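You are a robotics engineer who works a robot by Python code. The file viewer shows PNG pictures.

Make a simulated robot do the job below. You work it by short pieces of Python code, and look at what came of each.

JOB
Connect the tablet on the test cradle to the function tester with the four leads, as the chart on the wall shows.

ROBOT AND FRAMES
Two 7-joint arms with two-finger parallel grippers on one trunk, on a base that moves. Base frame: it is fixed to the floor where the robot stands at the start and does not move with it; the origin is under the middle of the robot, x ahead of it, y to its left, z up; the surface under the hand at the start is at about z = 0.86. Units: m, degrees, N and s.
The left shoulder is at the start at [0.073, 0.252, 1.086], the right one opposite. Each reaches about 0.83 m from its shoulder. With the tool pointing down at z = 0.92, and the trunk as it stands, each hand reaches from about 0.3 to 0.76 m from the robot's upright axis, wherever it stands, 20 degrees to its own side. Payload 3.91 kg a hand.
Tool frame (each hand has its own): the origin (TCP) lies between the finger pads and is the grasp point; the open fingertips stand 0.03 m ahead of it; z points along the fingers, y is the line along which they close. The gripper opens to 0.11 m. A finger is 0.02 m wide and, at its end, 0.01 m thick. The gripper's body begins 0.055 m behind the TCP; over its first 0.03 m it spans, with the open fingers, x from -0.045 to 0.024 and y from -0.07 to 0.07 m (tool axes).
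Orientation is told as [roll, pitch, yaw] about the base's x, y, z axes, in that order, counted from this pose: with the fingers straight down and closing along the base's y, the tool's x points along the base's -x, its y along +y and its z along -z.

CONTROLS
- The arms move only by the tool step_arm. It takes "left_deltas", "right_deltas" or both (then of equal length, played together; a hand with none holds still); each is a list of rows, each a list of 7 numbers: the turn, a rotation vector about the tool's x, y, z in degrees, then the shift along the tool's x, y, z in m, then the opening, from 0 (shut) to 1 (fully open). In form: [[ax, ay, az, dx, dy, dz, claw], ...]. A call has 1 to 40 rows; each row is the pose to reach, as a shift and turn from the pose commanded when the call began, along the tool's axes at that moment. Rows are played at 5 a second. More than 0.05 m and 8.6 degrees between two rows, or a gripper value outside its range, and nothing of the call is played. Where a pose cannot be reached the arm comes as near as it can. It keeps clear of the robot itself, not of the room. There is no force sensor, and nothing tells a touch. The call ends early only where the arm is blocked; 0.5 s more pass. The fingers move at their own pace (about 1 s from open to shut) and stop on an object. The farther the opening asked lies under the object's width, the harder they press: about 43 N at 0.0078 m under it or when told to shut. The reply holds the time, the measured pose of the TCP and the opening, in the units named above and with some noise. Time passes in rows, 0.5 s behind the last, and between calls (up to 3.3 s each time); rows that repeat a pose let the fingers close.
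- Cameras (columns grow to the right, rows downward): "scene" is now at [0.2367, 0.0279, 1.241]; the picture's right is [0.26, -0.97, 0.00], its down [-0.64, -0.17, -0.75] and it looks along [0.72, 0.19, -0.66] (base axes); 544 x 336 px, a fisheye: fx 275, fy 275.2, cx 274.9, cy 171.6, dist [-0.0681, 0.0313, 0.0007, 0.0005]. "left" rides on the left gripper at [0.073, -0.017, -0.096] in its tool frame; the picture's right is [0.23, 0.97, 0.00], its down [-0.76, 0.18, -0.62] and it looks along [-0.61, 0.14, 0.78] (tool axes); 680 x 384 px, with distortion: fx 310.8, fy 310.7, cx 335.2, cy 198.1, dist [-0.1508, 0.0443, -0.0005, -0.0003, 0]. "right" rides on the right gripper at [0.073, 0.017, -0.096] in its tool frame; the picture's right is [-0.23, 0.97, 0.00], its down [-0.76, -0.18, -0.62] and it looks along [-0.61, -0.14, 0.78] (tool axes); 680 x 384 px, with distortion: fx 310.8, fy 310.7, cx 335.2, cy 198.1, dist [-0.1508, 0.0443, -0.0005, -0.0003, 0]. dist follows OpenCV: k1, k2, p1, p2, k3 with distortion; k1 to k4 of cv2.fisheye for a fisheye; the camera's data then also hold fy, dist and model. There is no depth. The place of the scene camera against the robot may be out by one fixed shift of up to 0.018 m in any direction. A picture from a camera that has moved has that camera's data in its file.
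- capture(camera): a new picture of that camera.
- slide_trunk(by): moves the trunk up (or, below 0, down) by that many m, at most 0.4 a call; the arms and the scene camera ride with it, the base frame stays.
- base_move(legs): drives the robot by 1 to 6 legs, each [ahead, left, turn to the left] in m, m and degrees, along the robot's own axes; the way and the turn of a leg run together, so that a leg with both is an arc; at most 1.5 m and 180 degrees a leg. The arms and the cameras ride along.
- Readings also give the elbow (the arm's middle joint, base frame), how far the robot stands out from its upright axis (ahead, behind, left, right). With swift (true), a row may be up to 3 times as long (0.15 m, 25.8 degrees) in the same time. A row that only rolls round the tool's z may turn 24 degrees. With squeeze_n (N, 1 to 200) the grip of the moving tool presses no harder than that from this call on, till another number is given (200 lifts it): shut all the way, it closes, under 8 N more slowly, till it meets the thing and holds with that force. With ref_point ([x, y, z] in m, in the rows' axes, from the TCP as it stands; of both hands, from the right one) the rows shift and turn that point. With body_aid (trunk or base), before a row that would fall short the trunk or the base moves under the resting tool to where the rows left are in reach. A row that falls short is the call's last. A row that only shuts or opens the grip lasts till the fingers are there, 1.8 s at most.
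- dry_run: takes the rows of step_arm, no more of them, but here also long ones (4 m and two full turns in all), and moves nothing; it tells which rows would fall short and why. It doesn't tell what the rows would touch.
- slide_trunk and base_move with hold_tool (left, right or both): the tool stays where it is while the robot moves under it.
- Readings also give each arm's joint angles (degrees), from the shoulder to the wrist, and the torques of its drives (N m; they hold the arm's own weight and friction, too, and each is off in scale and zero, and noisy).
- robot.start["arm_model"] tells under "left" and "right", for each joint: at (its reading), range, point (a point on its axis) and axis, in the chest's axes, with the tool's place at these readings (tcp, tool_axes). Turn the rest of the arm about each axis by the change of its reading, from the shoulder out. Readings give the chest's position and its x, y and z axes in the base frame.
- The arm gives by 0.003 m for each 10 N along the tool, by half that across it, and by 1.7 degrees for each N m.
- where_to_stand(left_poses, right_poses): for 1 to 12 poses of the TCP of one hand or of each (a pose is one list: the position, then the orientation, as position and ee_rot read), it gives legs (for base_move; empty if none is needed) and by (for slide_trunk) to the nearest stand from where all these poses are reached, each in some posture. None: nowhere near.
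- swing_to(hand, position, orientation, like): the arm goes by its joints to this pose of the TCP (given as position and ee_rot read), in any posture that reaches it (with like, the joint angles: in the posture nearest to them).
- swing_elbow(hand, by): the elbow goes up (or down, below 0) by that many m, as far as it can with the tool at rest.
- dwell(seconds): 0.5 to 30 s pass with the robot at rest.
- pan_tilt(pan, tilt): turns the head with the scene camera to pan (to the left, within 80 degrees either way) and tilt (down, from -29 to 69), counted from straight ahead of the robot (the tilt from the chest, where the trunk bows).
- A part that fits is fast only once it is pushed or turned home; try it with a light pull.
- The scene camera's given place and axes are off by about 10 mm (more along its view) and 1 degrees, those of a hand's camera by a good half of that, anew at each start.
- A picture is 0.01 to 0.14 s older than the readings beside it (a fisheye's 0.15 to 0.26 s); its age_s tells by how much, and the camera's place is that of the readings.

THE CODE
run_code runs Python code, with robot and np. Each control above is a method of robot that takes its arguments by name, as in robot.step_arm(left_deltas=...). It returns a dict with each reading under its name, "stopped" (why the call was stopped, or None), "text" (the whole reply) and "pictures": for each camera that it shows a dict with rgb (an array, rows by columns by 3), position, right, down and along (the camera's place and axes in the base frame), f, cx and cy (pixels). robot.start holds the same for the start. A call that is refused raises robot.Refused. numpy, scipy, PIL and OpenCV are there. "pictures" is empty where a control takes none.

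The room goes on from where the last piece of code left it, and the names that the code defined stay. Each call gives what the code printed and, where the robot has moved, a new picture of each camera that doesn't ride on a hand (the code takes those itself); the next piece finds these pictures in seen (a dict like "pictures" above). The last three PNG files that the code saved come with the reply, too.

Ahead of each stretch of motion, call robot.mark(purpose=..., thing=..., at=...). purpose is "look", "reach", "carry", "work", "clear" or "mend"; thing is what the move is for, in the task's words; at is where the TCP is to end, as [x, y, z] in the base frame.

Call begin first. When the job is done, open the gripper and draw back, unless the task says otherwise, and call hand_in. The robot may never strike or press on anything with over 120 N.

Request:
begin()

```text
The code runs in /workdir/runs/start0.
time: 0.0
left_position: [0.3612, 0.2366, 1.2641]
left_ee_rot: [0.1, -0.1, 0.1]
left_finger_gap: 0.11
left_joint angles: [16.4, 140.8, 56.3, 97.5, 145.4, -105.6, 48.6]
left_joint torques: [8.56, 3.98, 5.29, -5.05, -0.09, -0.07, 0.07]
left_elbow: [0.1567, 0.4415, 1.3452]
right_position: [0.4991, -0.0308, 1.1686]
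right_ee_rot: [0.0, 0.0, -0.1]
right_finger_gap: 0.11
right_joint angles: [146.1, 10.4, -78.1, 72.9, -69.5, 111.9, -110.8]
right_joint torques: [18.35, 1.58, 6.73, -1.4, 0.17, -0.1, 0.03]
right_elbow: [0.3702, -0.2823, 1.2317]
trunk travel left (down, up): [-0.35, 0.164]
robot x, y, heading: [0.001, -0.0043, -0.2]
stands out: [0.545, 0.306, 0.523, 0.356]
chest position: [0.0554, 0.0004, 1.0959]
chest axes: [[0.8595, 0.0, -0.5112], [0.0, 1.0, 0.0], [0.5112, 0.0, 0.8595]]
head pan, tilt: [14.9, 41.7]
at 0 s; pictures: scene
```

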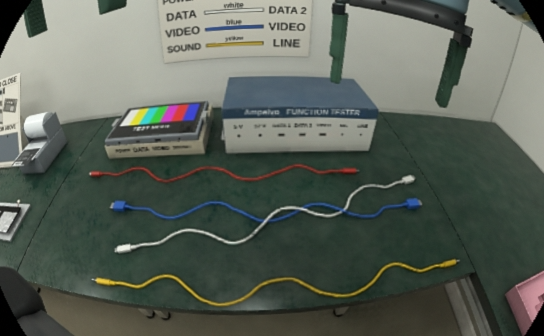

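```python
import json, os
from PIL import Image
print(robot.start.keys())
for k,v in robot.start.items():
    if k not in('pictures','text'): print(k, v)
p=robot.start['pictures']['scene']
print({k:(v if k!='rgb' else v.shape) for k,v in p.items()})
def save(p,name,s=2):
    im=Image.fromarray(p['rgb']); im=im.resize((im.width*s,im.height*s),Image.LANCZOS); im.save(name)
for c in ['scene','left','right']:
    r=robot.capture(camera=c)
    q=r['pictures'][c]
    print({k:(v if k!='rgb' else v.shape) for k,v in q.items()})
    save(q,c+'.png',3 if c=='scene' else 2)
print(os.getcwd(), os.listdir('.'))
```

```text
dict_keys(['stopped', 'text', 'time', 'left_position', 'left_ee_rot', 'left_finger_gap', 'left_joint angles', 'left_joint torques', 'left_elbow', 'right_position', 'right_ee_rot', 'right_finger_gap', 'right_joint angles', 'right_joint torques', 'right_elbow', 'trunk travel left (down, up)', 'robot x, y, heading', 'stands out', 'chest position', 'chest axes', 'head pan, tilt', 'pictures', 'arm_model'])
stopped None
time 0.0
left_position [0.3612, 0.2366, 1.2641]
left_ee_rot [0.1, -0.1, 0.1]
left_finger_gap 0.11
left_joint angles [16.4, 140.8, 56.3, 97.5, 145.4, -105.6, 48.6]
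left_joint torques [8.56, 3.98, 5.29, -5.05, -0.09, -0.07, 0.07]
left_elbow [0.1567, 0.4415, 1.3452]
right_position [0.4991, -0.0308, 1.1686]
right_ee_rot [0.0, 0.0, -0.1]
right_finger_gap 0.11
right_joint angles [146.1, 10.4, -78.1, 72.9, -69.5, 111.9, -110.8]
right_joint torques [18.35, 1.58, 6.73, -1.4, 0.17, -0.1, 0.03]
right_elbow [0.3702, -0.2823, 1.2317]
trunk travel left (down, up) [-0.35, 0.164]
robot x, y, heading [0.001, -0.0043, -0.2]
stands out [0.545, 0.306, 0.523, 0.356]
chest position [0.0554, 0.0004, 1.0959]
chest axes [[0.8595, 0.0, -0.5112], [0.0, 1.0, 0.0], [0.5112, 0.0, 0.8595]]
head pan, tilt [14.9, 41.7]
arm_model {'left': {'at': [16.4, 140.84, 56.27, 97.46, 145.45, -105.64, 48.62], 'range': [[-66.0, 170.0], [-23.0, 147.0], [-147.0, 147.0], [2.0, 144.0], [-164.0, 164.0], [-115.0, 115.0], [-172.0, 172.0]], 'point': [[0.02, 0.182, 0.0], [0.02, 0.252, 0.0], [-0.0019, 0.315, 0.0743], [-0.0413, 0.4428, 0.2674], [-0.0061, 0.3882, 0.347], [0.0795, 0.2375, 0.4636], [0.1076, 0.2374, 0.4164]], 'axis': [[0.0, -1.0, 0.0], [0.9593, 0.0, 0.2823], [0.2189, -0.6315, -0.7439], [0.8969, 0.4305, -0.1015], [-0.4095, 0.7214, -0.5584], [-0.6439, -0.6622, -0.3833], [-0.5119, 0.0005, 0.859]], 'slides': [False, False, False, False, False, False, False], 'tcp': [0.1767, 0.2374, 0.3004], 'tool_axes': [[-0.859, -0.0015, -0.5119], [-0.001, 1.0, -0.0012], [0.5119, -0.0005, -0.859]]}, 'right': {'at': [146.09, 10.38, -78.12, 72.85, -69.5, 111.93, -110.8], 'range': [[-66.0, 170.0], [-23.0, 147.0], [-147.0, 147.0], [2.0, 144.0], [-164.0, 164.0], [-115.0, 115.0], [-172.0, 172.0]], 'point': [[0.02, -0.182, 0.0], [0.02, -0.252, 0.0], [0.0748, -0.27, 0.0815], [0.2005, -0.2831, 0.2795], [0.2259, -0.2116, 0.3488], [0.2453, -0.0305, 0.4512], [0.2734, -0.0305, 0.404]], 'axis': [[0.0, -1.0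, 0.0], [0.8299, 0.0, -0.5579], [0.5488, -0.1802, 0.8163], [-0.8328, -0.2025, 0.5151], [0.0925, 0.8666, 0.4903], [-0.8028, 0.3562, -0.4781], [0.5118, 0.0004, -0.8591]], 'slides': [False, False, False, False, False, False, False], 'tcp': [0.3425, -0.0305, 0.288], 'tool_axes': [[-0.8591, 0.0012, -0.5118], [0.0008, 1.0, 0.001], [0.5118, 0.0004, -0.8591]]}}
{'position': array([0.2367, 0.0279, 1.241 ]), 'right': array([ 0.2575, -0.9663,  0.    ]), 'down': array([-0.6424, -0.1712, -0.747 ]), 'along': array([ 0.7218,  0.1923, -0.6648]), 'f': 275.0, 'cx': 274.9, 'cy': 171.6, 'fy': 275.2, 'dist': array([-0.0681,  0.0313,  0.0007,  0.0005]), 'model': 'fisheye', 'age_s': 0.205, 'rgb': (336, 544, 3)}
{'position': array([0.2367, 0.0279, 1.241 ]), 'right': array([ 0.2575, -0.9663,  0.    ]), 'down': array([-0.6424, -0.1712, -0.747 ]), 'along': array([ 0.7218,  0.1923, -0.6648]), 'f': 275.0, 'cx': 274.9, 'cy': 171.6, 'fy': 275.2, 'dist': array([-0.0681,  0.0313,  0.0007,  0.0005]), 'model': 'fisheye', 'age_s': 0.205, 'rgb': (336, 544, 3)}
{'position': array([0.2875, 0.2204, 1.359 ]), 'right': array([-2.301e-01,  9.732e-01, -5.000e-04]), 'down': array([0.7615, 0.1803, 0.6226]), 'along': array([ 0.606 ,  0.1429, -0.7825]), 'f': 310.8, 'cx': 335.2, 'cy': 198.1, 'fy': 310.7, 'dist': array([-0.1508,  0.0443, -0.0005, -0.0003,  0.    ]), 'model': 'radial', 'age_s': 0.022, 'rgb': (384, 680, 3)}
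{'position': array([ 0.4244, -0.013 ,  1.2638]), 'right': array([0.2296, 0.9733, 0.    ]), 'down': array([ 0.7611, -0.1795,  0.6233]), 'along': array([ 0.6066, -0.1431, -0.782 ]), 'f': 310.8, 'cx': 335.2, 'cy': 198.1, 'fy': 310.7, 'dist': array([-0.1508,  0.0443, -0.0005, -0.0003,  0.    ]), 'model': 'radial', 'age_s': 0.024, 'rgb': (384, 680, 3)}
/workdir/runs/start0 ['now.json', '.link', '.new', '.mark', 'scene.png', '.shown', 'printed.txt', 'left.png', 'pics', 'right.png']
at 0 s; pictures: scene.png, left.png, right.png
```

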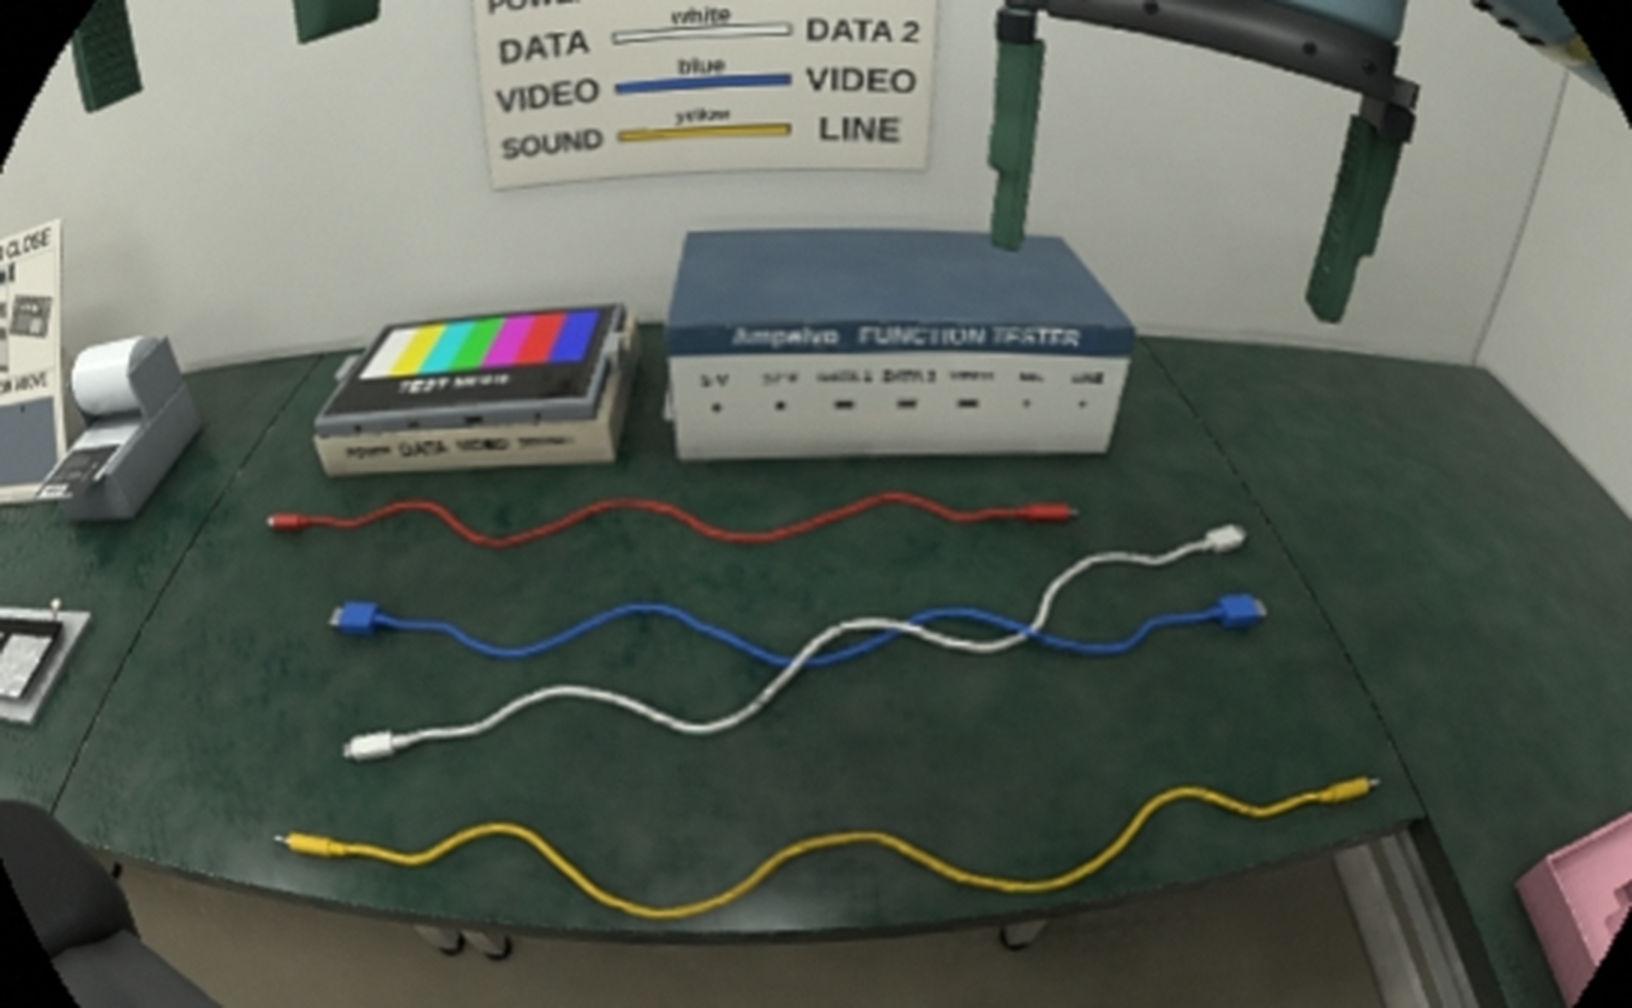

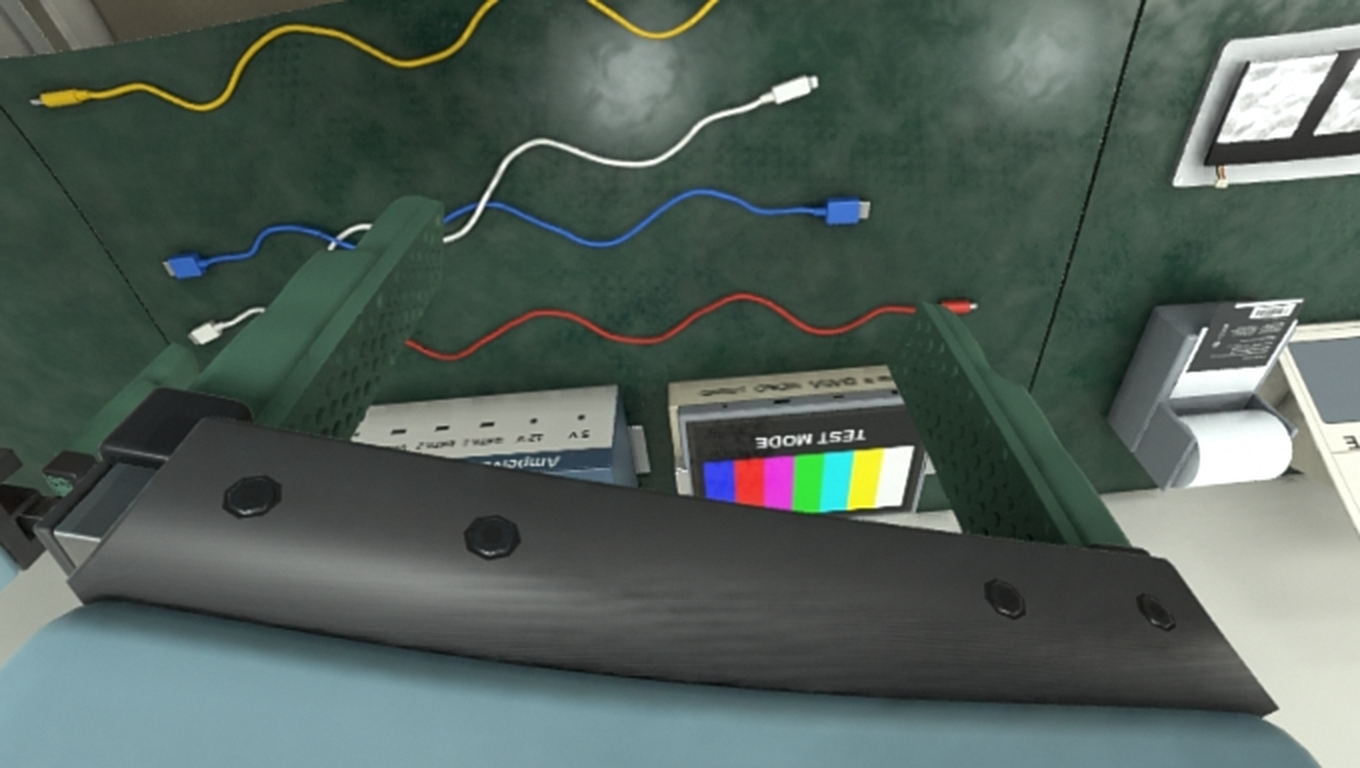

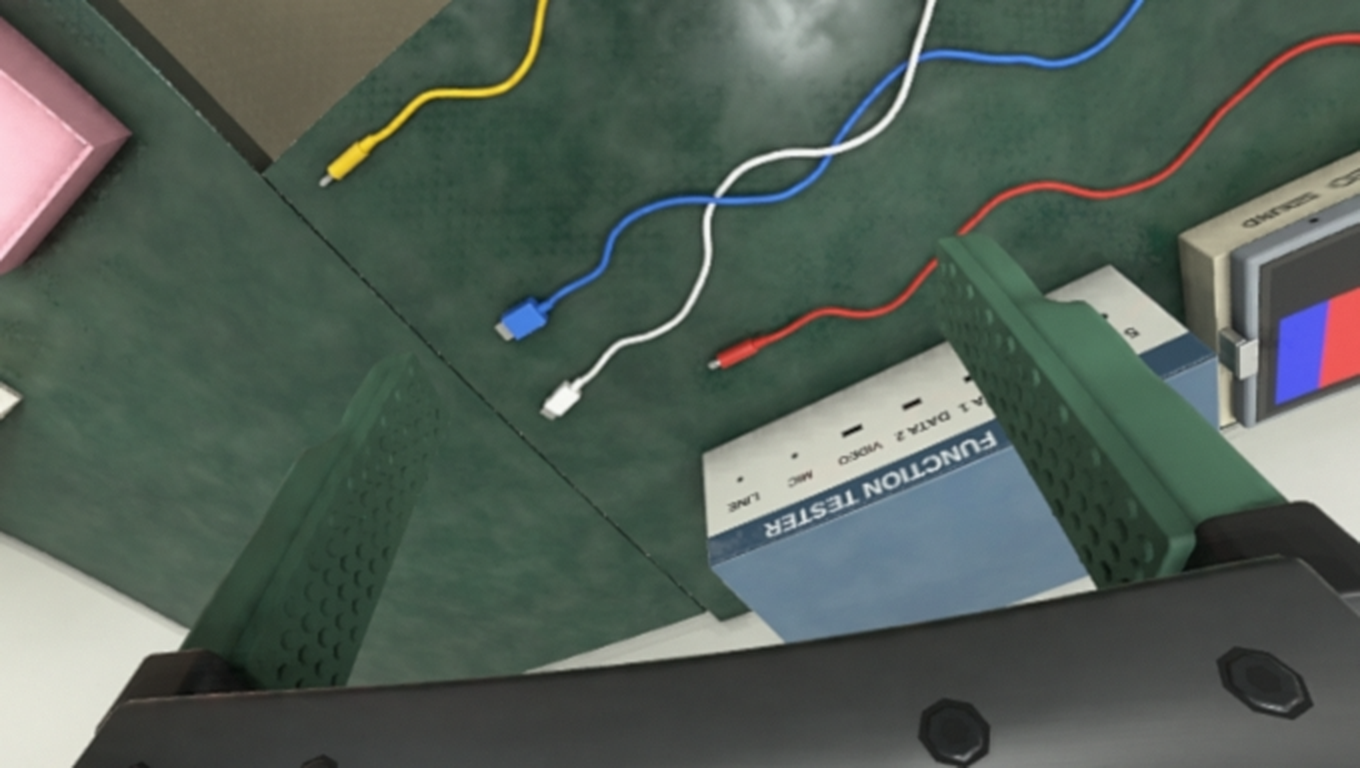

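```python
P0={c:robot.capture(camera=c)['pictures'][c] for c in ['scene','left','right']}
robot.mark(purpose="look",thing="chart on the wall",at=[0.4991,-0.0308,1.1686])
r=robot.pan_tilt(pan=18,tilt=20)
print(r['text'])
q=robot.capture(camera='scene')['pictures']['scene']; P1=q
save(q,'scene.png',3)
```

```text
time: 1.2
left_position: [0.3612, 0.2365, 1.264]
left_ee_rot: [0.1, -0.1, 0.1]
left_finger_gap: 0.11
left_joint angles: [16.4, 140.8, 56.3, 97.5, 145.5, -105.6, 48.6]
left_joint torques: [8.44, 3.86, 5.19, -5.06, -0.1, -0.07, 0.06]
left_elbow: [0.1567, 0.4415, 1.3452]
right_position: [0.4991, -0.0308, 1.1686]
right_ee_rot: [0.0, 0.0, -0.1]
right_finger_gap: 0.11
right_joint angles: [146.1, 10.4, -78.1, 72.9, -69.5, 111.9, -110.8]
right_joint torques: [18.15, 1.79, 6.11, -1.39, 0.18, 0.01, 0.05]
right_elbow: [0.3702, -0.2823, 1.2317]
trunk travel left (down, up): [-0.35, 0.164]
robot x, y, heading: [0.001, -0.0043, -0.2]
stands out: [0.545, 0.306, 0.523, 0.356]
chest position: [0.0554, 0.0004, 1.0959]
chest axes: [[0.8595, 0.0, -0.5112], [0.0, 1.0, 0.0], [0.5112, 0.0, 0.8595]]
head pan, tilt: [18.0, 19.9]
at 1 s; pictures: scene, scene.png
```

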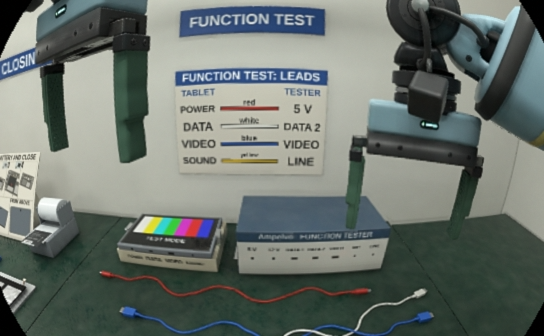

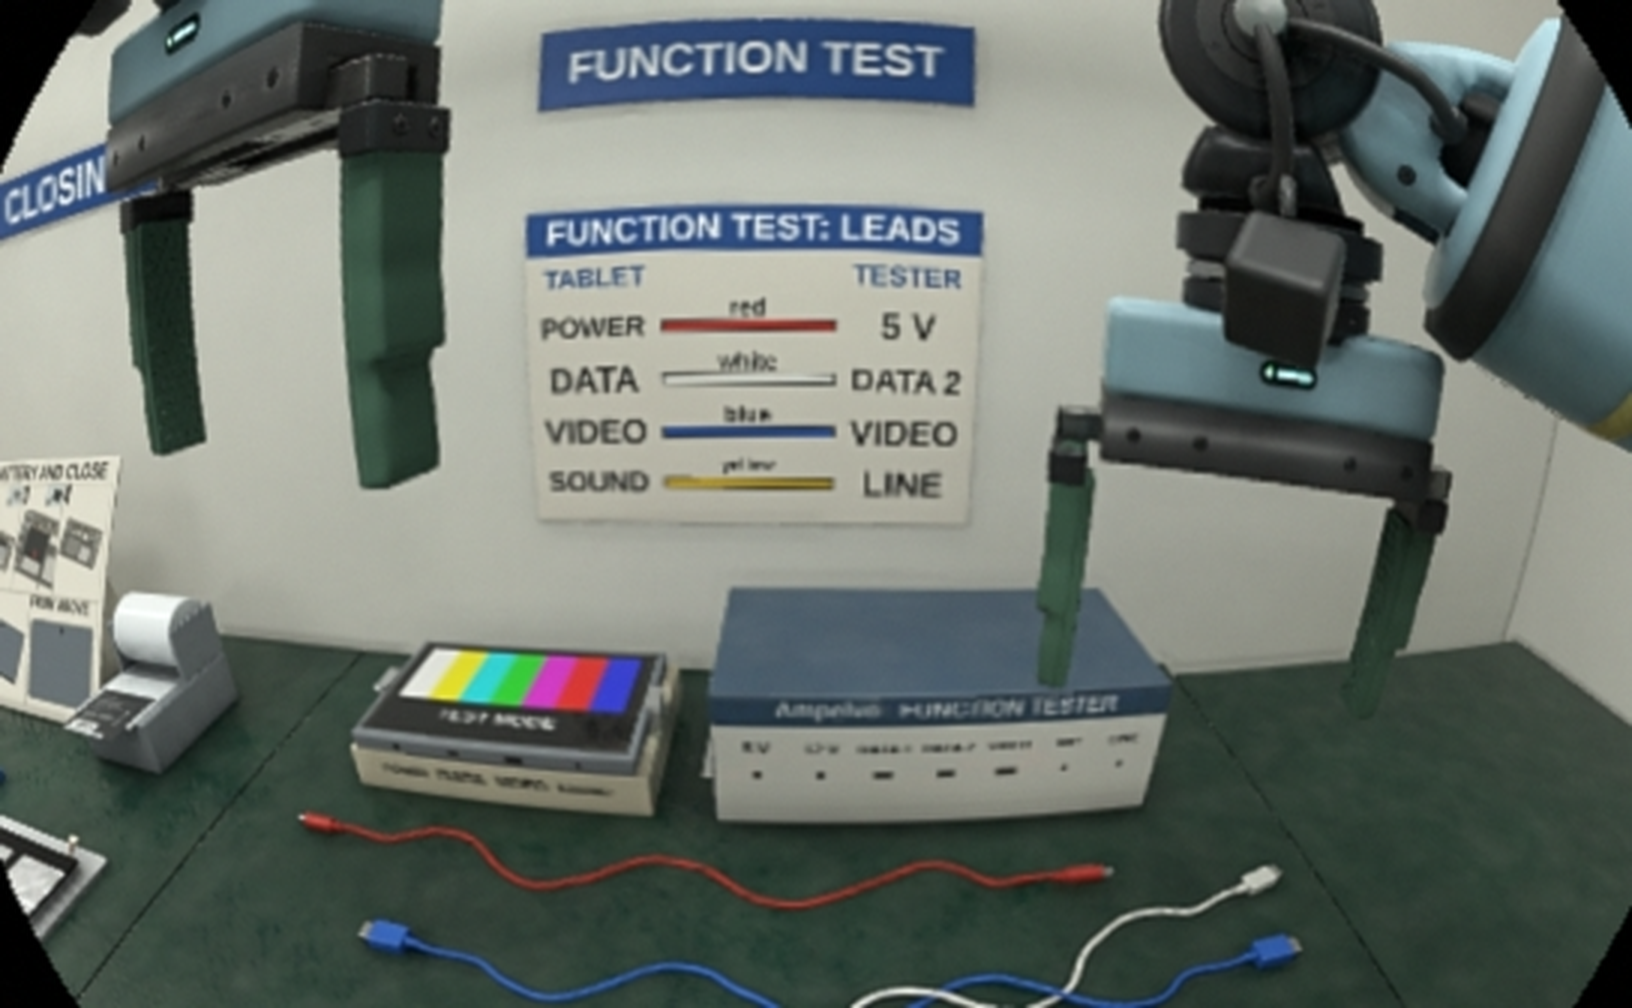

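```python
import cv2
from scipy.spatial.transform import Rotation as Rot
from scipy.optimize import least_squares
np.set_printoptions(precision=4,suppress=True,linewidth=150)
def KD(p):
    return np.array([[p['f'],0,p['cx']],[0,p.get('fy',p['f']),p['cy']],[0,0,1.]]),np.array(p['dist'],float)
def camR(p):
    R=np.stack([p['right'],p['down'],p['along']],1); U,S,V=np.linalg.svd(R); return U@V
def raycam(p,uv):
    K,D=KD(p); uv=np.array(uv,float).reshape(-1,1,2)
    if p['model']=='fisheye': n=cv2.fisheye.undistortPoints(uv,K,D.reshape(4,1)).reshape(-1,2)
    else: n=cv2.undistortPointsIter(uv,K,D,None,None,(cv2.TERM_CRITERIA_COUNT|cv2.TERM_CRITERIA_EPS,100,1e-10)).reshape(-1,2)
    d=np.c_[n,np.ones(len(n))]; return d/np.linalg.norm(d,axis=1,keepdims=True)
def ray(p,uv): return (raycam(p,uv)@camR(p).T).squeeze()
def projcam(p,Xc):
    Xc=np.atleast_2d(Xc); K,D=KD(p)
    if p['model']=='fisheye':
        r=np.hypot(Xc[:,0],Xc[:,1]); th=np.arctan2(r,Xc[:,2]); td=th*(1+D[0]*th**2+D[1]*th**4+D[2]*th**6+D[3]*th**8)
        x=Xc[:,0]/np.maximum(r,1e-12)*td; y=Xc[:,1]/np.maximum(r,1e-12)*td
    else:
        a=Xc[:,0]/Xc[:,2]; b=Xc[:,1]/Xc[:,2]; r2=a*a+b*b; k=1+D[0]*r2+D[1]*r2**2+D[4]*r2**3
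        x=a*k+2*D[2]*a*b+D[3]*(r2+2*a*a); y=b*k+D[2]*(r2+2*b*b)+2*D[3]*a*b
    return np.stack([K[0,0]*x+K[0,2],K[1,1]*y+K[1,2]],-1)
def proj(p,X):
    X=np.atleast_2d(X); return projcam(p,(X-p['position'])@camR(p)).squeeze()
def onz(p,uv,z):
    d=np.atleast_2d(ray(p,uv)); o=p['position']; return (o+d*((z-o[2])/d[:,2])[:,None]).squeeze()
def tri(obs):
    A=np.zeros((3,3));b=np.zeros(3)
    for p,uv in obs:
        d=ray(p,uv); M=np.eye(3)-np.outer(d,d); A+=M; b+=M@p['position']
    X=np.linalg.solve(A,b); return X,[ (proj(p,X)-uv).round(1).tolist() for p,uv in obs]
from PIL import ImageDraw
def crop(p,box,s,name=None,grid=10,marks=None,gain=1.0):
    x0,y0,x1,y1=[int(round(b)) for b in box]
    a=p['rgb'] if isinstance(p,dict) else p
    if gain!=1.0: a=np.clip(255*(a/255.)**(1/gain),0,255).astype(np.uint8)
    im=Image.fromarray(a).crop((x0,y0,x1,y1)).resize(((x1-x0)*s,(y1-y0)*s),Image.BICUBIC)
    d=ImageDraw.Draw(im)
    if grid:
        for x in range((x0//grid+1)*grid,x1,grid):
            X=(x-x0+.5)*s; d.line([X,0,X,6],fill=(255,255,0)); d.text((X+2,6),str(x),fill=(255,255,0))
            for y in range((y0//grid+1)*grid,y1,grid):
                Y=(y-y0+.5)*s; d.point([(X,Y),(X+1,Y),(X,Y+1),(X-1,Y),(X,Y-1)],fill=(255,0,255))
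        for y in range((y0//grid+1)*grid,y1,grid):
            Y=(y-y0+.5)*s; d.line([0,Y,6,Y],fill=(255,255,0)); d.text((8,Y-5),str(y),fill=(255,255,0))
    if marks is not None:
        for m in np.atleast_2d(marks):
            X=(m[0]-x0+.5)*s;Y=(m[1]-y0+.5)*s; d.ellipse([X-2,Y-2,X+2,Y+2],outline=(0,255,255))
    if name: im.save(name)
    return im
def stack(ims,name,cols=2):
    W=max(i.width for i in ims);H=max(i.height for i in ims);rows=(len(ims)+cols-1)//cols
    o=Image.new('RGB',(W*cols,H*rows))
    for k,i in enumerate(ims): o.paste(i,((k%cols)*W,(k//cols)*H))
    o.save(name)
def avgcap(c,n=6):
    qs=[robot.capture(camera=c)['pictures'][c] for _ in range(n)]
    q=dict(qs[-1]); q['rgb']=np.round(np.mean([x['rgb'] for x in qs],0)).astype(np.uint8)
    for k in ['position','right','down','along']: q[k]=np.mean([x[k] for x in qs],0)
    return q
L0=avgcap('left');R0=avgcap('right');S1=avgcap('scene');S0=P0['scene']
stack([crop(L0,(390,20,430,65),10),crop(L0,(400,85,445,125),10),crop(L0,(455,135,500,170),10),crop(L0,(5,30,55,65),10),crop(L0,(75,115,115,150),10),crop(L0,(85,150,125,180),10)],'a.png',3)
stack([crop(R0,(150,60,200,100),10),crop(R0,(238,138,288,178),10),crop(R0,(260,178,310,218),10),crop(R0,(345,158,395,198),10)],'b.png',2)
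crop(L0,(170,165,480,265),5,'c.png')
```

```text
at 1 s; pictures: a.png, b.png, c.png
```

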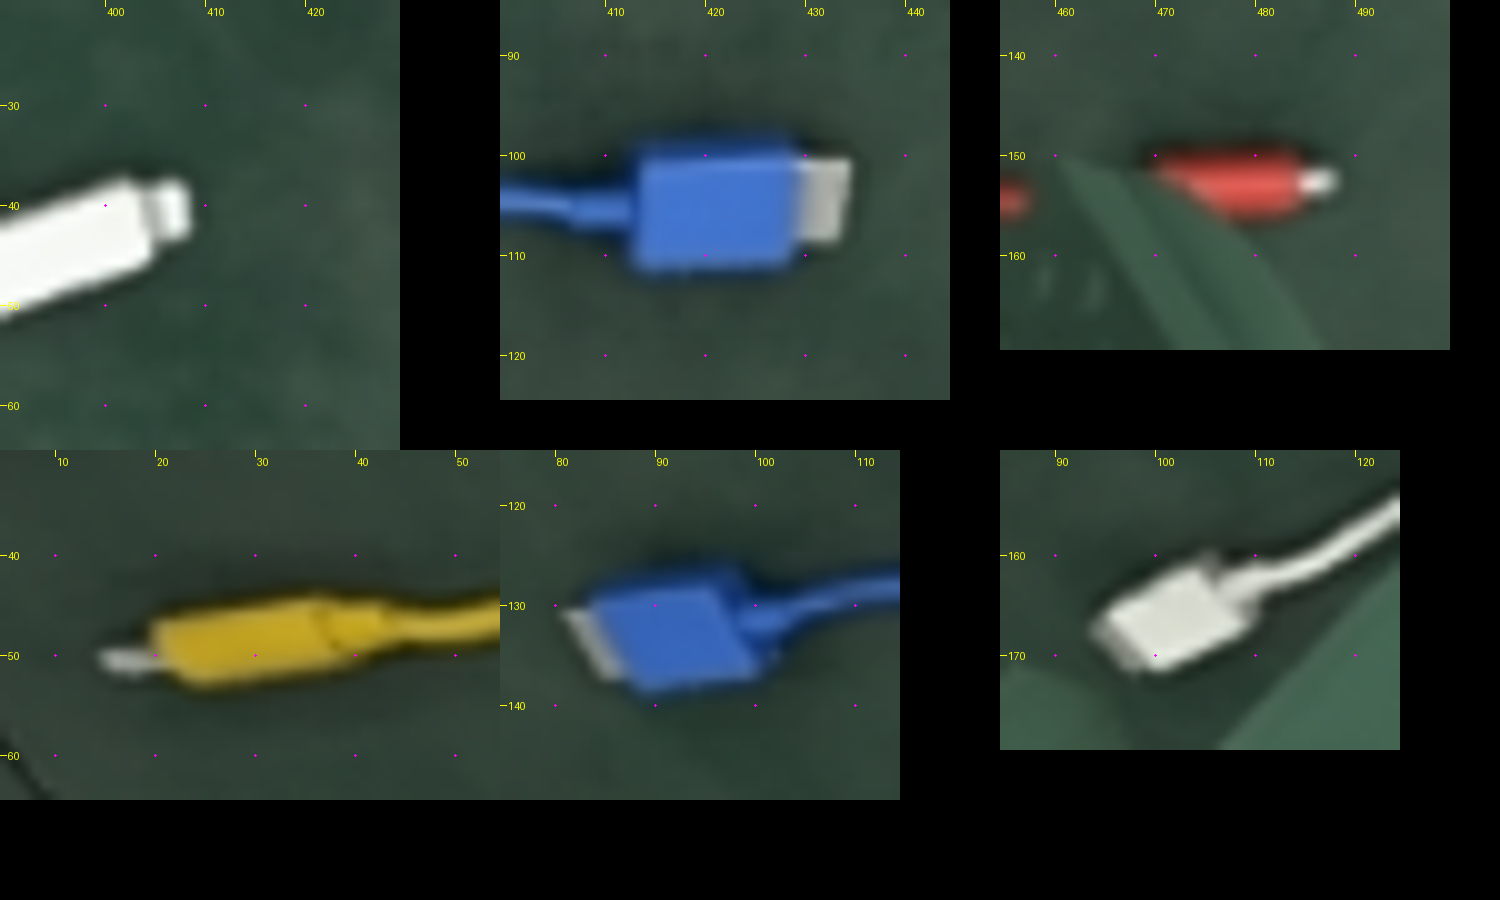

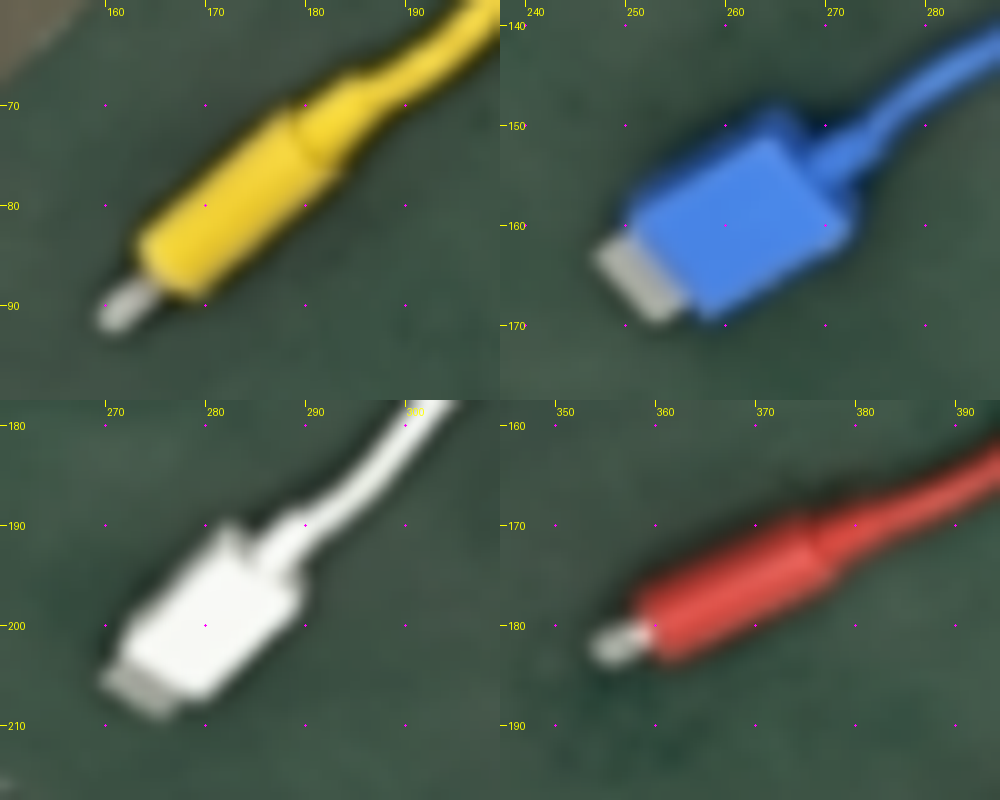

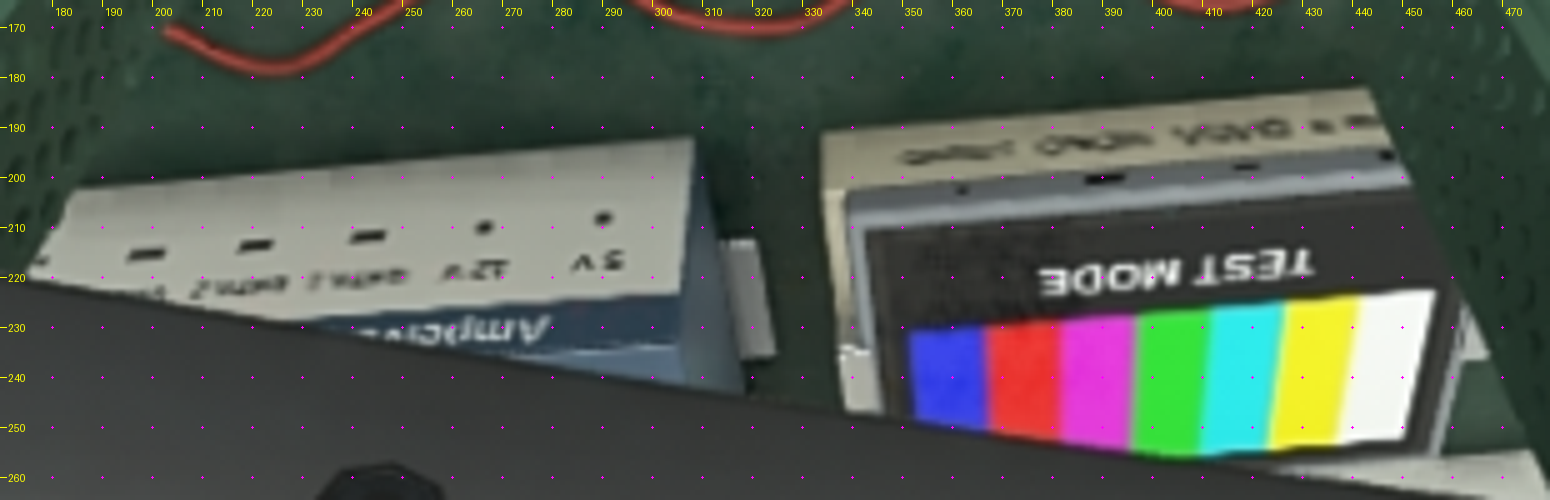

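```python
crop(R0,(340,100,680,300),4,'a.png')
crop(S0,(95,70,385,165),5,'b.png')
stack([crop(S0,(80,160,120,190),10),crop(S0,(100,190,140,220),10),crop(S0,(105,235,145,265),10),crop(S0,(85,265,125,295),10),
crop(S0,(330,155,370,185),10),crop(S0,(390,188,430,218),10),crop(S0,(385,165,425,195),10),crop(S0,(428,248,468,278),10)],'c.png',4)
```

```text
at 1 s; pictures: a.png, b.png, c.png
```

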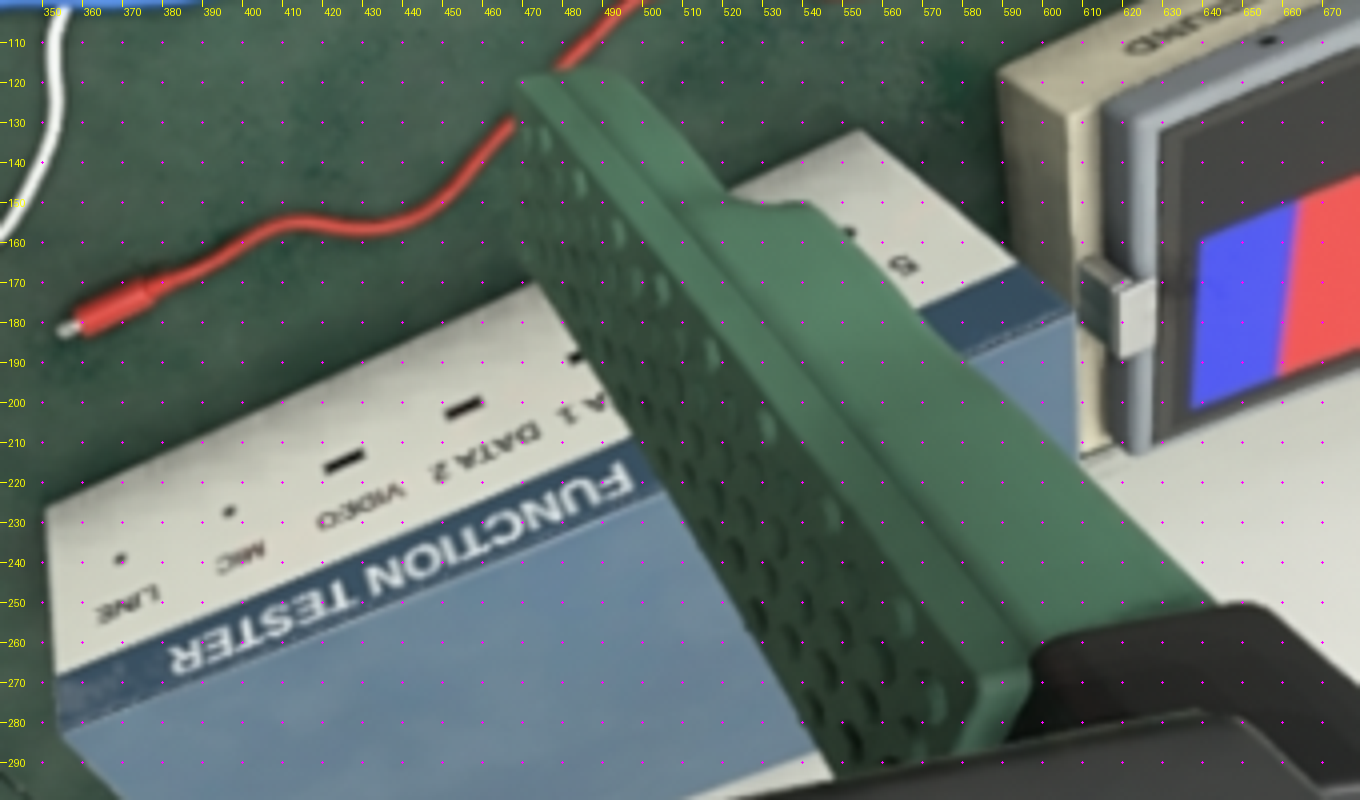

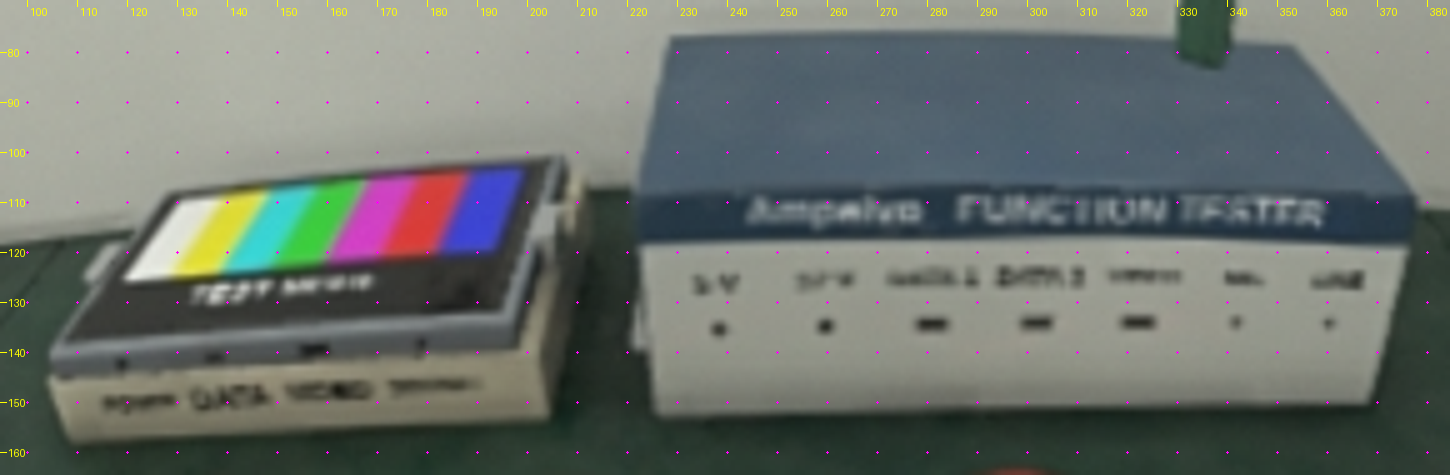

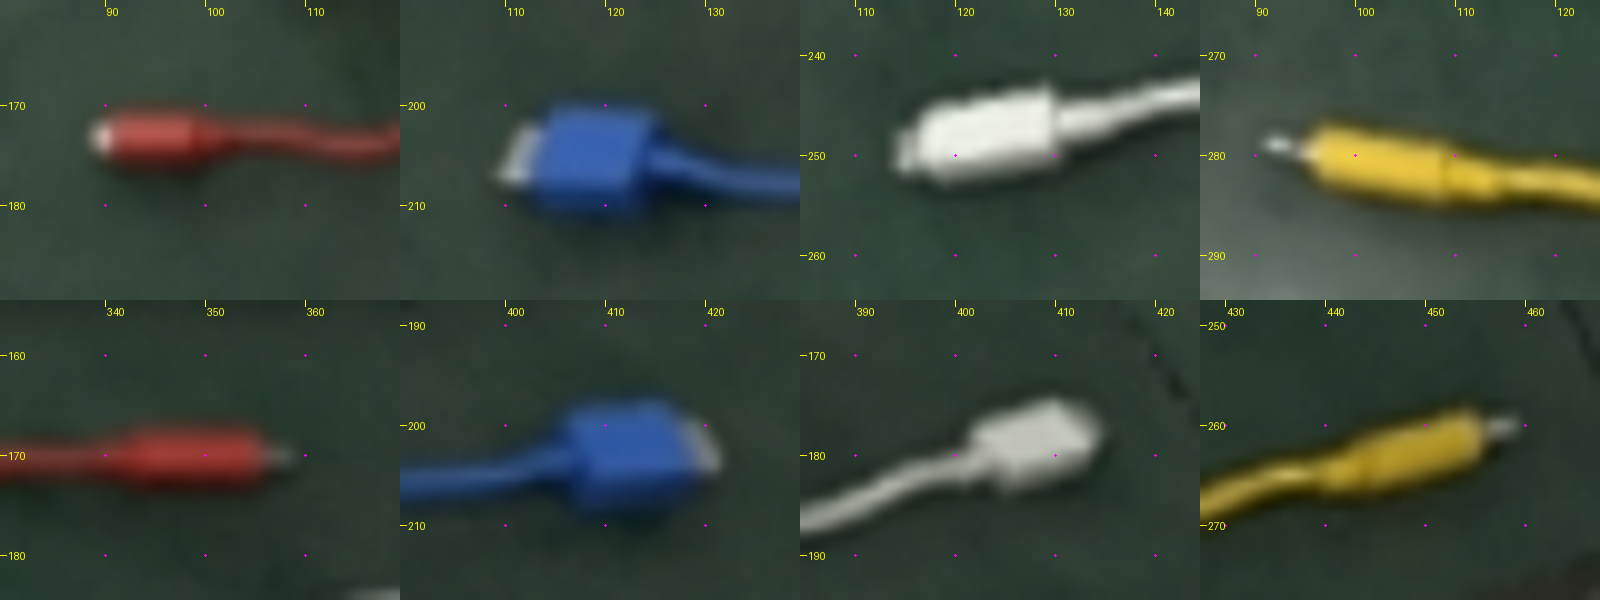

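```python
pts={
 '5V':[(S0,(238.2,135.2)),(L0,(290.2,208.2)),(R0,(551.5,157.5))],
 'DATA2':[(S0,(301.8,134)),(L0,(220.8,213.5)),(R0,(455.3,201.3))],
 'VIDEO':[(S0,(322,133.8)),(L0,(198.8,215.4)),(R0,(425.5,214.8))],
 'LINE':[(S0,(360.3,134.2)),(R0,(369.5,239))],
 'tSOUND':[(S0,(178.8,139)),(L0,(362,202.5)),(R0,(656.5,109.5))],
 'tVIDEO':[(S0,(157.3,139.6)),(L0,(390.5,200.2))],
 'tDATA':[(S0,(137.3,141)),(L0,(418.7,197.8))],
 'tPOWER':[(S0,(119,142.3)),(L0,(446.8,195.6))],
 'tester_bl':[(S0,(225.5,152.7)),(L0,(308.4,192)),(R0,(554.3,131.8))],
 'tester_br':[(S0,(368.5,150.6)),(R0,(350.8,226.8))],
 'tester_tr':[(S0,(378,109)),(R0,(355,283))],
 'tester_tl':[(S0,(222,108.5)),(L0,(305.5,233.5)),(R0,(608,177.5))],
 'cradle_br':[(S0,(204.5,152.8)),(L0,(333.7,191)),(R0,(589,117.5))],
 'yelR_tip':[(S0,(459,260)),(L0,(14.5,50.3)),(R0,(159.8,92))],
 'bluR_tip':[(S0,(420.5,201.5)),(L0,(83,134)),(R0,(249.5,166.5))],
 'whiR_tip':[(S0,(414,176.5)),(L0,(95.5,169.5)),(R0,(272.5,207.3))],
 'redR_tip':[(S0,(358.7,170)),(R0,(354,182.8))],
 'redL_tip':[(S0,(88.8,173.2)),(L0,(487.8,152.5))],
 'bluL_tip':[(S0,(110.5,204.8)),(L0,(434,104.5))],
 'whiL_tip':[(S0,(114.3,249.5)),(L0,(408.3,40.3))],
}
for k,o in pts.items():
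    X,e=tri(o); print(k,X,e)
```

```text
5V [0.6816 0.2263 0.9175] [[0.3, -0.5], [0.1, 3.8], [-2.1, -5.7]]
DATA2 [0.7324 0.095  0.9115] [[2.0, -1.0], [1.0, 3.5], [-0.6, -6.3]]
VIDEO [0.7486 0.0507 0.9109] [[2.7, -1.3], [1.3, 3.3], [-0.0, -6.6]]
LINE [ 0.8496 -0.0431  0.8588] [[1.5, 0.5], [2.2, 0.0]]
tSOUND [0.6362 0.3526 0.9191] [[-0.8, -0.4], [-0.5, 3.9], [-3.9, -5.3]]
tVIDEO [0.6112 0.3968 0.9237] [[-1.4, 1.4], [-1.7, 1.9]]
tDATA [0.5929 0.444  0.926 ] [[-1.6, 1.5], [-1.9, 2.1]]
tPOWER [0.5756 0.4913 0.9279] [[-1.8, 1.7], [-2.2, 2.3]]
tester_bl [0.6724 0.2565 0.8706] [[0.7, -0.1], [0.2, 3.8], [-1.2, -5.3]]
tester_br [ 0.8646 -0.0787  0.8016] [[1.7, 0.5], [2.5, -0.1]]
tester_tr [ 0.8958 -0.0823  0.919 ] [[1.5, 0.4], [2.3, -0.1]]
tester_tl [0.6765 0.258  0.9825] [[-1.2, -0.8], [-0.8, 4.2], [-4.5, -6.3]]
cradle_br [0.6576 0.3042 0.8725] [[-0.0, -0.0], [-0.2, 4.0], [-2.0, -5.3]]
yelR_tip [ 0.4945 -0.2576  0.8724] [[6.3, -0.1], [3.0, 4.1], [6.6, -5.4]]
bluR_tip [ 0.6333 -0.1872  0.8685] [[5.4, -0.5], [1.8, 3.1], [4.6, -5.8]]
whiR_tip [ 0.7173 -0.1834  0.8651] [[4.9, -1.3], [2.0, 2.8], [3.4, -6.2]]
redR_tip [ 0.7343 -0.0473  0.8332] [[2.3, 0.7], [3.4, -0.2]]
redL_tip [0.4898 0.5422 0.8957] [[-1.8, 1.6], [-2.4, 2.5]]
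bluL_tip [0.4336 0.4121 0.8933] [[-2.0, 1.8], [-2.4, 2.8]]
whiL_tip [0.3531 0.339  0.8917] [[-2.1, 2.0], [-2.4, 3.3]]
at 1 s; pictures: none, as the robot has not moved
```

```python
def adj(p,d):
    q=dict(p); R=camR(p)@Rot.from_rotvec(d[3:]).as_matrix()
    q['position']=p['position']+camR(p)@d[:3]; q['right'],q['down'],q['along']=R.T; return q
names=list(pts); cams=[S0,L0,R0]
ci=lambda p:[i for i,c in enumerate(cams) if c is p][0]
X0=np.array([tri(pts[k])[0] for k in names])
def res(x):
    cs=[adj(c,x[6*i:6*i+6]) for i,c in enumerate(cams)]; X=x[18:].reshape(-1,3); r=[]
    for j,k in enumerate(names):
        for p,uv in pts[k]: r+=list((proj(cs[ci(p)],X[j])-uv)/0.5)
        if k.endswith('_tip'): r.append((X[j,2]-X[names.index('tester_bl'),2]-0.005)/0.001)
        if k in('tester_br','cradle_br'): r.append((X[j,2]-X[names.index('tester_bl'),2])/0.001)
    r.append((X[names.index('tester_bl'),2]-0.86)/0.005)
    for i,(a,b) in enumerate([(0.01,1),(0.004,.5),(0.004,.5)]):
        r+=list(x[6*i:6*i+3]/a)+list(x[6*i+3:6*i+6]/np.radians(b))
    return np.array(r)
s=least_squares(res,np.r_[np.zeros(18),X0.ravel()],x_scale='jac')
print(s.cost); 
for i in range(3): print(s.x[6*i:6*i+3],np.degrees(s.x[6*i+3:6*i+6]))
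W0=dict(zip(names,s.x[18:].reshape(-1,3)))
d=W0['5V']-W0['LINE']; psi=np.degrees(np.arctan2(-d[0],d[1])); print('psi',psi)
d=W0['tPOWER']-W0['tSOUND']; print('psi tab',np.degrees(np.arctan2(-d[0],d[1])))
B=Rot.from_euler('z',psi,degrees=True).as_matrix()
for k in names: print(k,W0[k],W0[k]@B)
S0c,L0c,R0c=[adj(c,s.x[6*i:6*i+6]) for i,c in enumerate(cams)]
for k,uv in dict(edge1=(40,286),edge2=(240,311),edge3=(473,272),side=(520,335),yelL=(91,278.8),wall=(380,112)).items(): print(k,onz(S0c,uv,0.86)@B)
for k,uv in dict(c1=(150,316),c2=(340,314)).items(): print(k,onz(S0c,uv,0.0)@B)
for z in (0.5,0.85):
  for k,uv in dict(ch1=(10,268),ch2=(42,310),ch3=(72,335)).items(): print(k,z,onz(S0c,uv,z)@B)
```

```text
12.501249610346305
[-0.0026  0.0075 -0.018 ] [ 0.6115  1.0093 -1.1727]
[-0.0007  0.0036 -0.0036] [-0.3379 -0.0207 -0.0216]
[ 0.0014 -0.0038  0.0079] [ 0.3822 -0.3474 -0.2294]
psi 19.394697369968913
psi tab 19.44091208438148
5V [0.6857 0.2246 0.9133] [ 0.7214 -0.0158  0.9133]
DATA2 [0.7331 0.091  0.9125] [ 0.7217 -0.1576  0.9125]
VIDEO [0.7482 0.0465 0.9135] [ 0.7212 -0.2046  0.9135]
LINE [ 0.7798 -0.0428  0.9127] [ 0.7214 -0.2993  0.9127]
tSOUND [0.6423 0.3557 0.9103] [0.724  0.1222 0.9103]
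tVIDEO [0.6241 0.4062 0.9113] [0.7236 0.1759 0.9113]
tDATA [0.6058 0.4565 0.9117] [0.723  0.2294 0.9117]
tPOWER [0.5887 0.5076 0.9114] [0.7238 0.2833 0.9114]
tester_bl [0.6777 0.2554 0.8638] [0.724  0.0158 0.8638]
tester_br [ 0.7928 -0.0742  0.8637] [ 0.7231 -0.3333  0.8637]
tester_tr [ 0.797  -0.0723  0.9795] [ 0.7278 -0.3328  0.9795]
tester_tl [0.6804 0.258  0.9788] [0.7275 0.0174 0.9788]
cradle_br [0.6637 0.3051 0.8638] [0.7274 0.0673 0.8638]
yelR_tip [ 0.4966 -0.2691  0.8686] [ 0.3791 -0.4188  0.8686]
bluR_tip [ 0.6351 -0.1947  0.869 ] [ 0.5344 -0.3945  0.869 ]
whiR_tip [ 0.7173 -0.1889  0.8689] [ 0.6139 -0.4164  0.8689]
redR_tip [ 0.6993 -0.0498  0.8688] [ 0.6431 -0.2792  0.8688]
redL_tip [0.502  0.5672 0.8689] [0.6619 0.3684 0.8689]
bluL_tip [0.4411 0.4267 0.869 ] [0.5578 0.256  0.869 ]
whiL_tip [0.355  0.348  0.8686] [0.4504 0.2103 0.8686]
edge1 [0.3519 0.373  0.86  ]
edge2 [ 0.352  -0.0186  0.86  ]
edge3 [ 0.348  -0.4494  0.86  ]
side [ 0.185  -0.5042  0.86  ]
yelL [0.3882 0.2497 0.86  ]
wall [ 0.936  -0.4592  0.86  ]
c1 [0.6056 0.4954 0.    ]
c2 [ 0.598  -0.4227  0.    ]
ch1 0.5 [0.5217 0.9935 0.5   ]
ch2 0.5 [0.3907 0.7136 0.5   ]
ch3 0.5 [0.3347 0.5488 0.5   ]
ch1 0.85 [0.3777 0.5056 0.85  ]
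ch2 0.85 [0.3081 0.3568 0.85  ]
ch3 0.85 [0.2783 0.2692 0.85  ]
at 1 s; pictures: none, as the robot has not moved
```

```python
R_0=np.diag([-1.,1,-1])
def Rof(e): return Rot.from_euler('xyz',e,degrees=True).as_matrix()@R_0
def eul(R): return Rot.from_matrix(R@R_0).as_euler('xyz',degrees=True)
def wb(u,v,z): return B@np.array([u,v,z])
def pose(u,v,z,yaw,tilt): return list(wb(u,v,z))+[0,-tilt,psi+yaw]
for tilt in (10,20):
    Lp=[pose(.70,.283,.94,0,tilt),pose(.70,.122,.94,0,tilt),pose(.662,.345,.895,90,tilt),pose(.558,.23,.895,90,tilt),pose(.45,.19,.895,100,tilt),pose(.388,.22,.895,75,tilt)]
    Rp=[pose(.70,-.016,.94,0,tilt),pose(.70,-.3,.94,0,tilt),pose(.643,-.255,.895,-90,tilt),pose(.61,-.39,.895,-75,tilt),pose(.534,-.37,.895,-90,tilt),pose(.38,-.395,.895,-90,tilt)]
    r=robot.where_to_stand(left_poses=[[float(a) for a in p] for p in Lp],right_poses=[[float(a) for a in p] for p in Rp]); print(r['text'] if r else r)
```

```text
legs: [[0.15, 0.225, 0.0], [0.0, 0.0, 15.0]]
by: 0.1
legs: [[0.15, 0.225, 0.0]]
by: 0.1
at 1 s; pictures: scene
```

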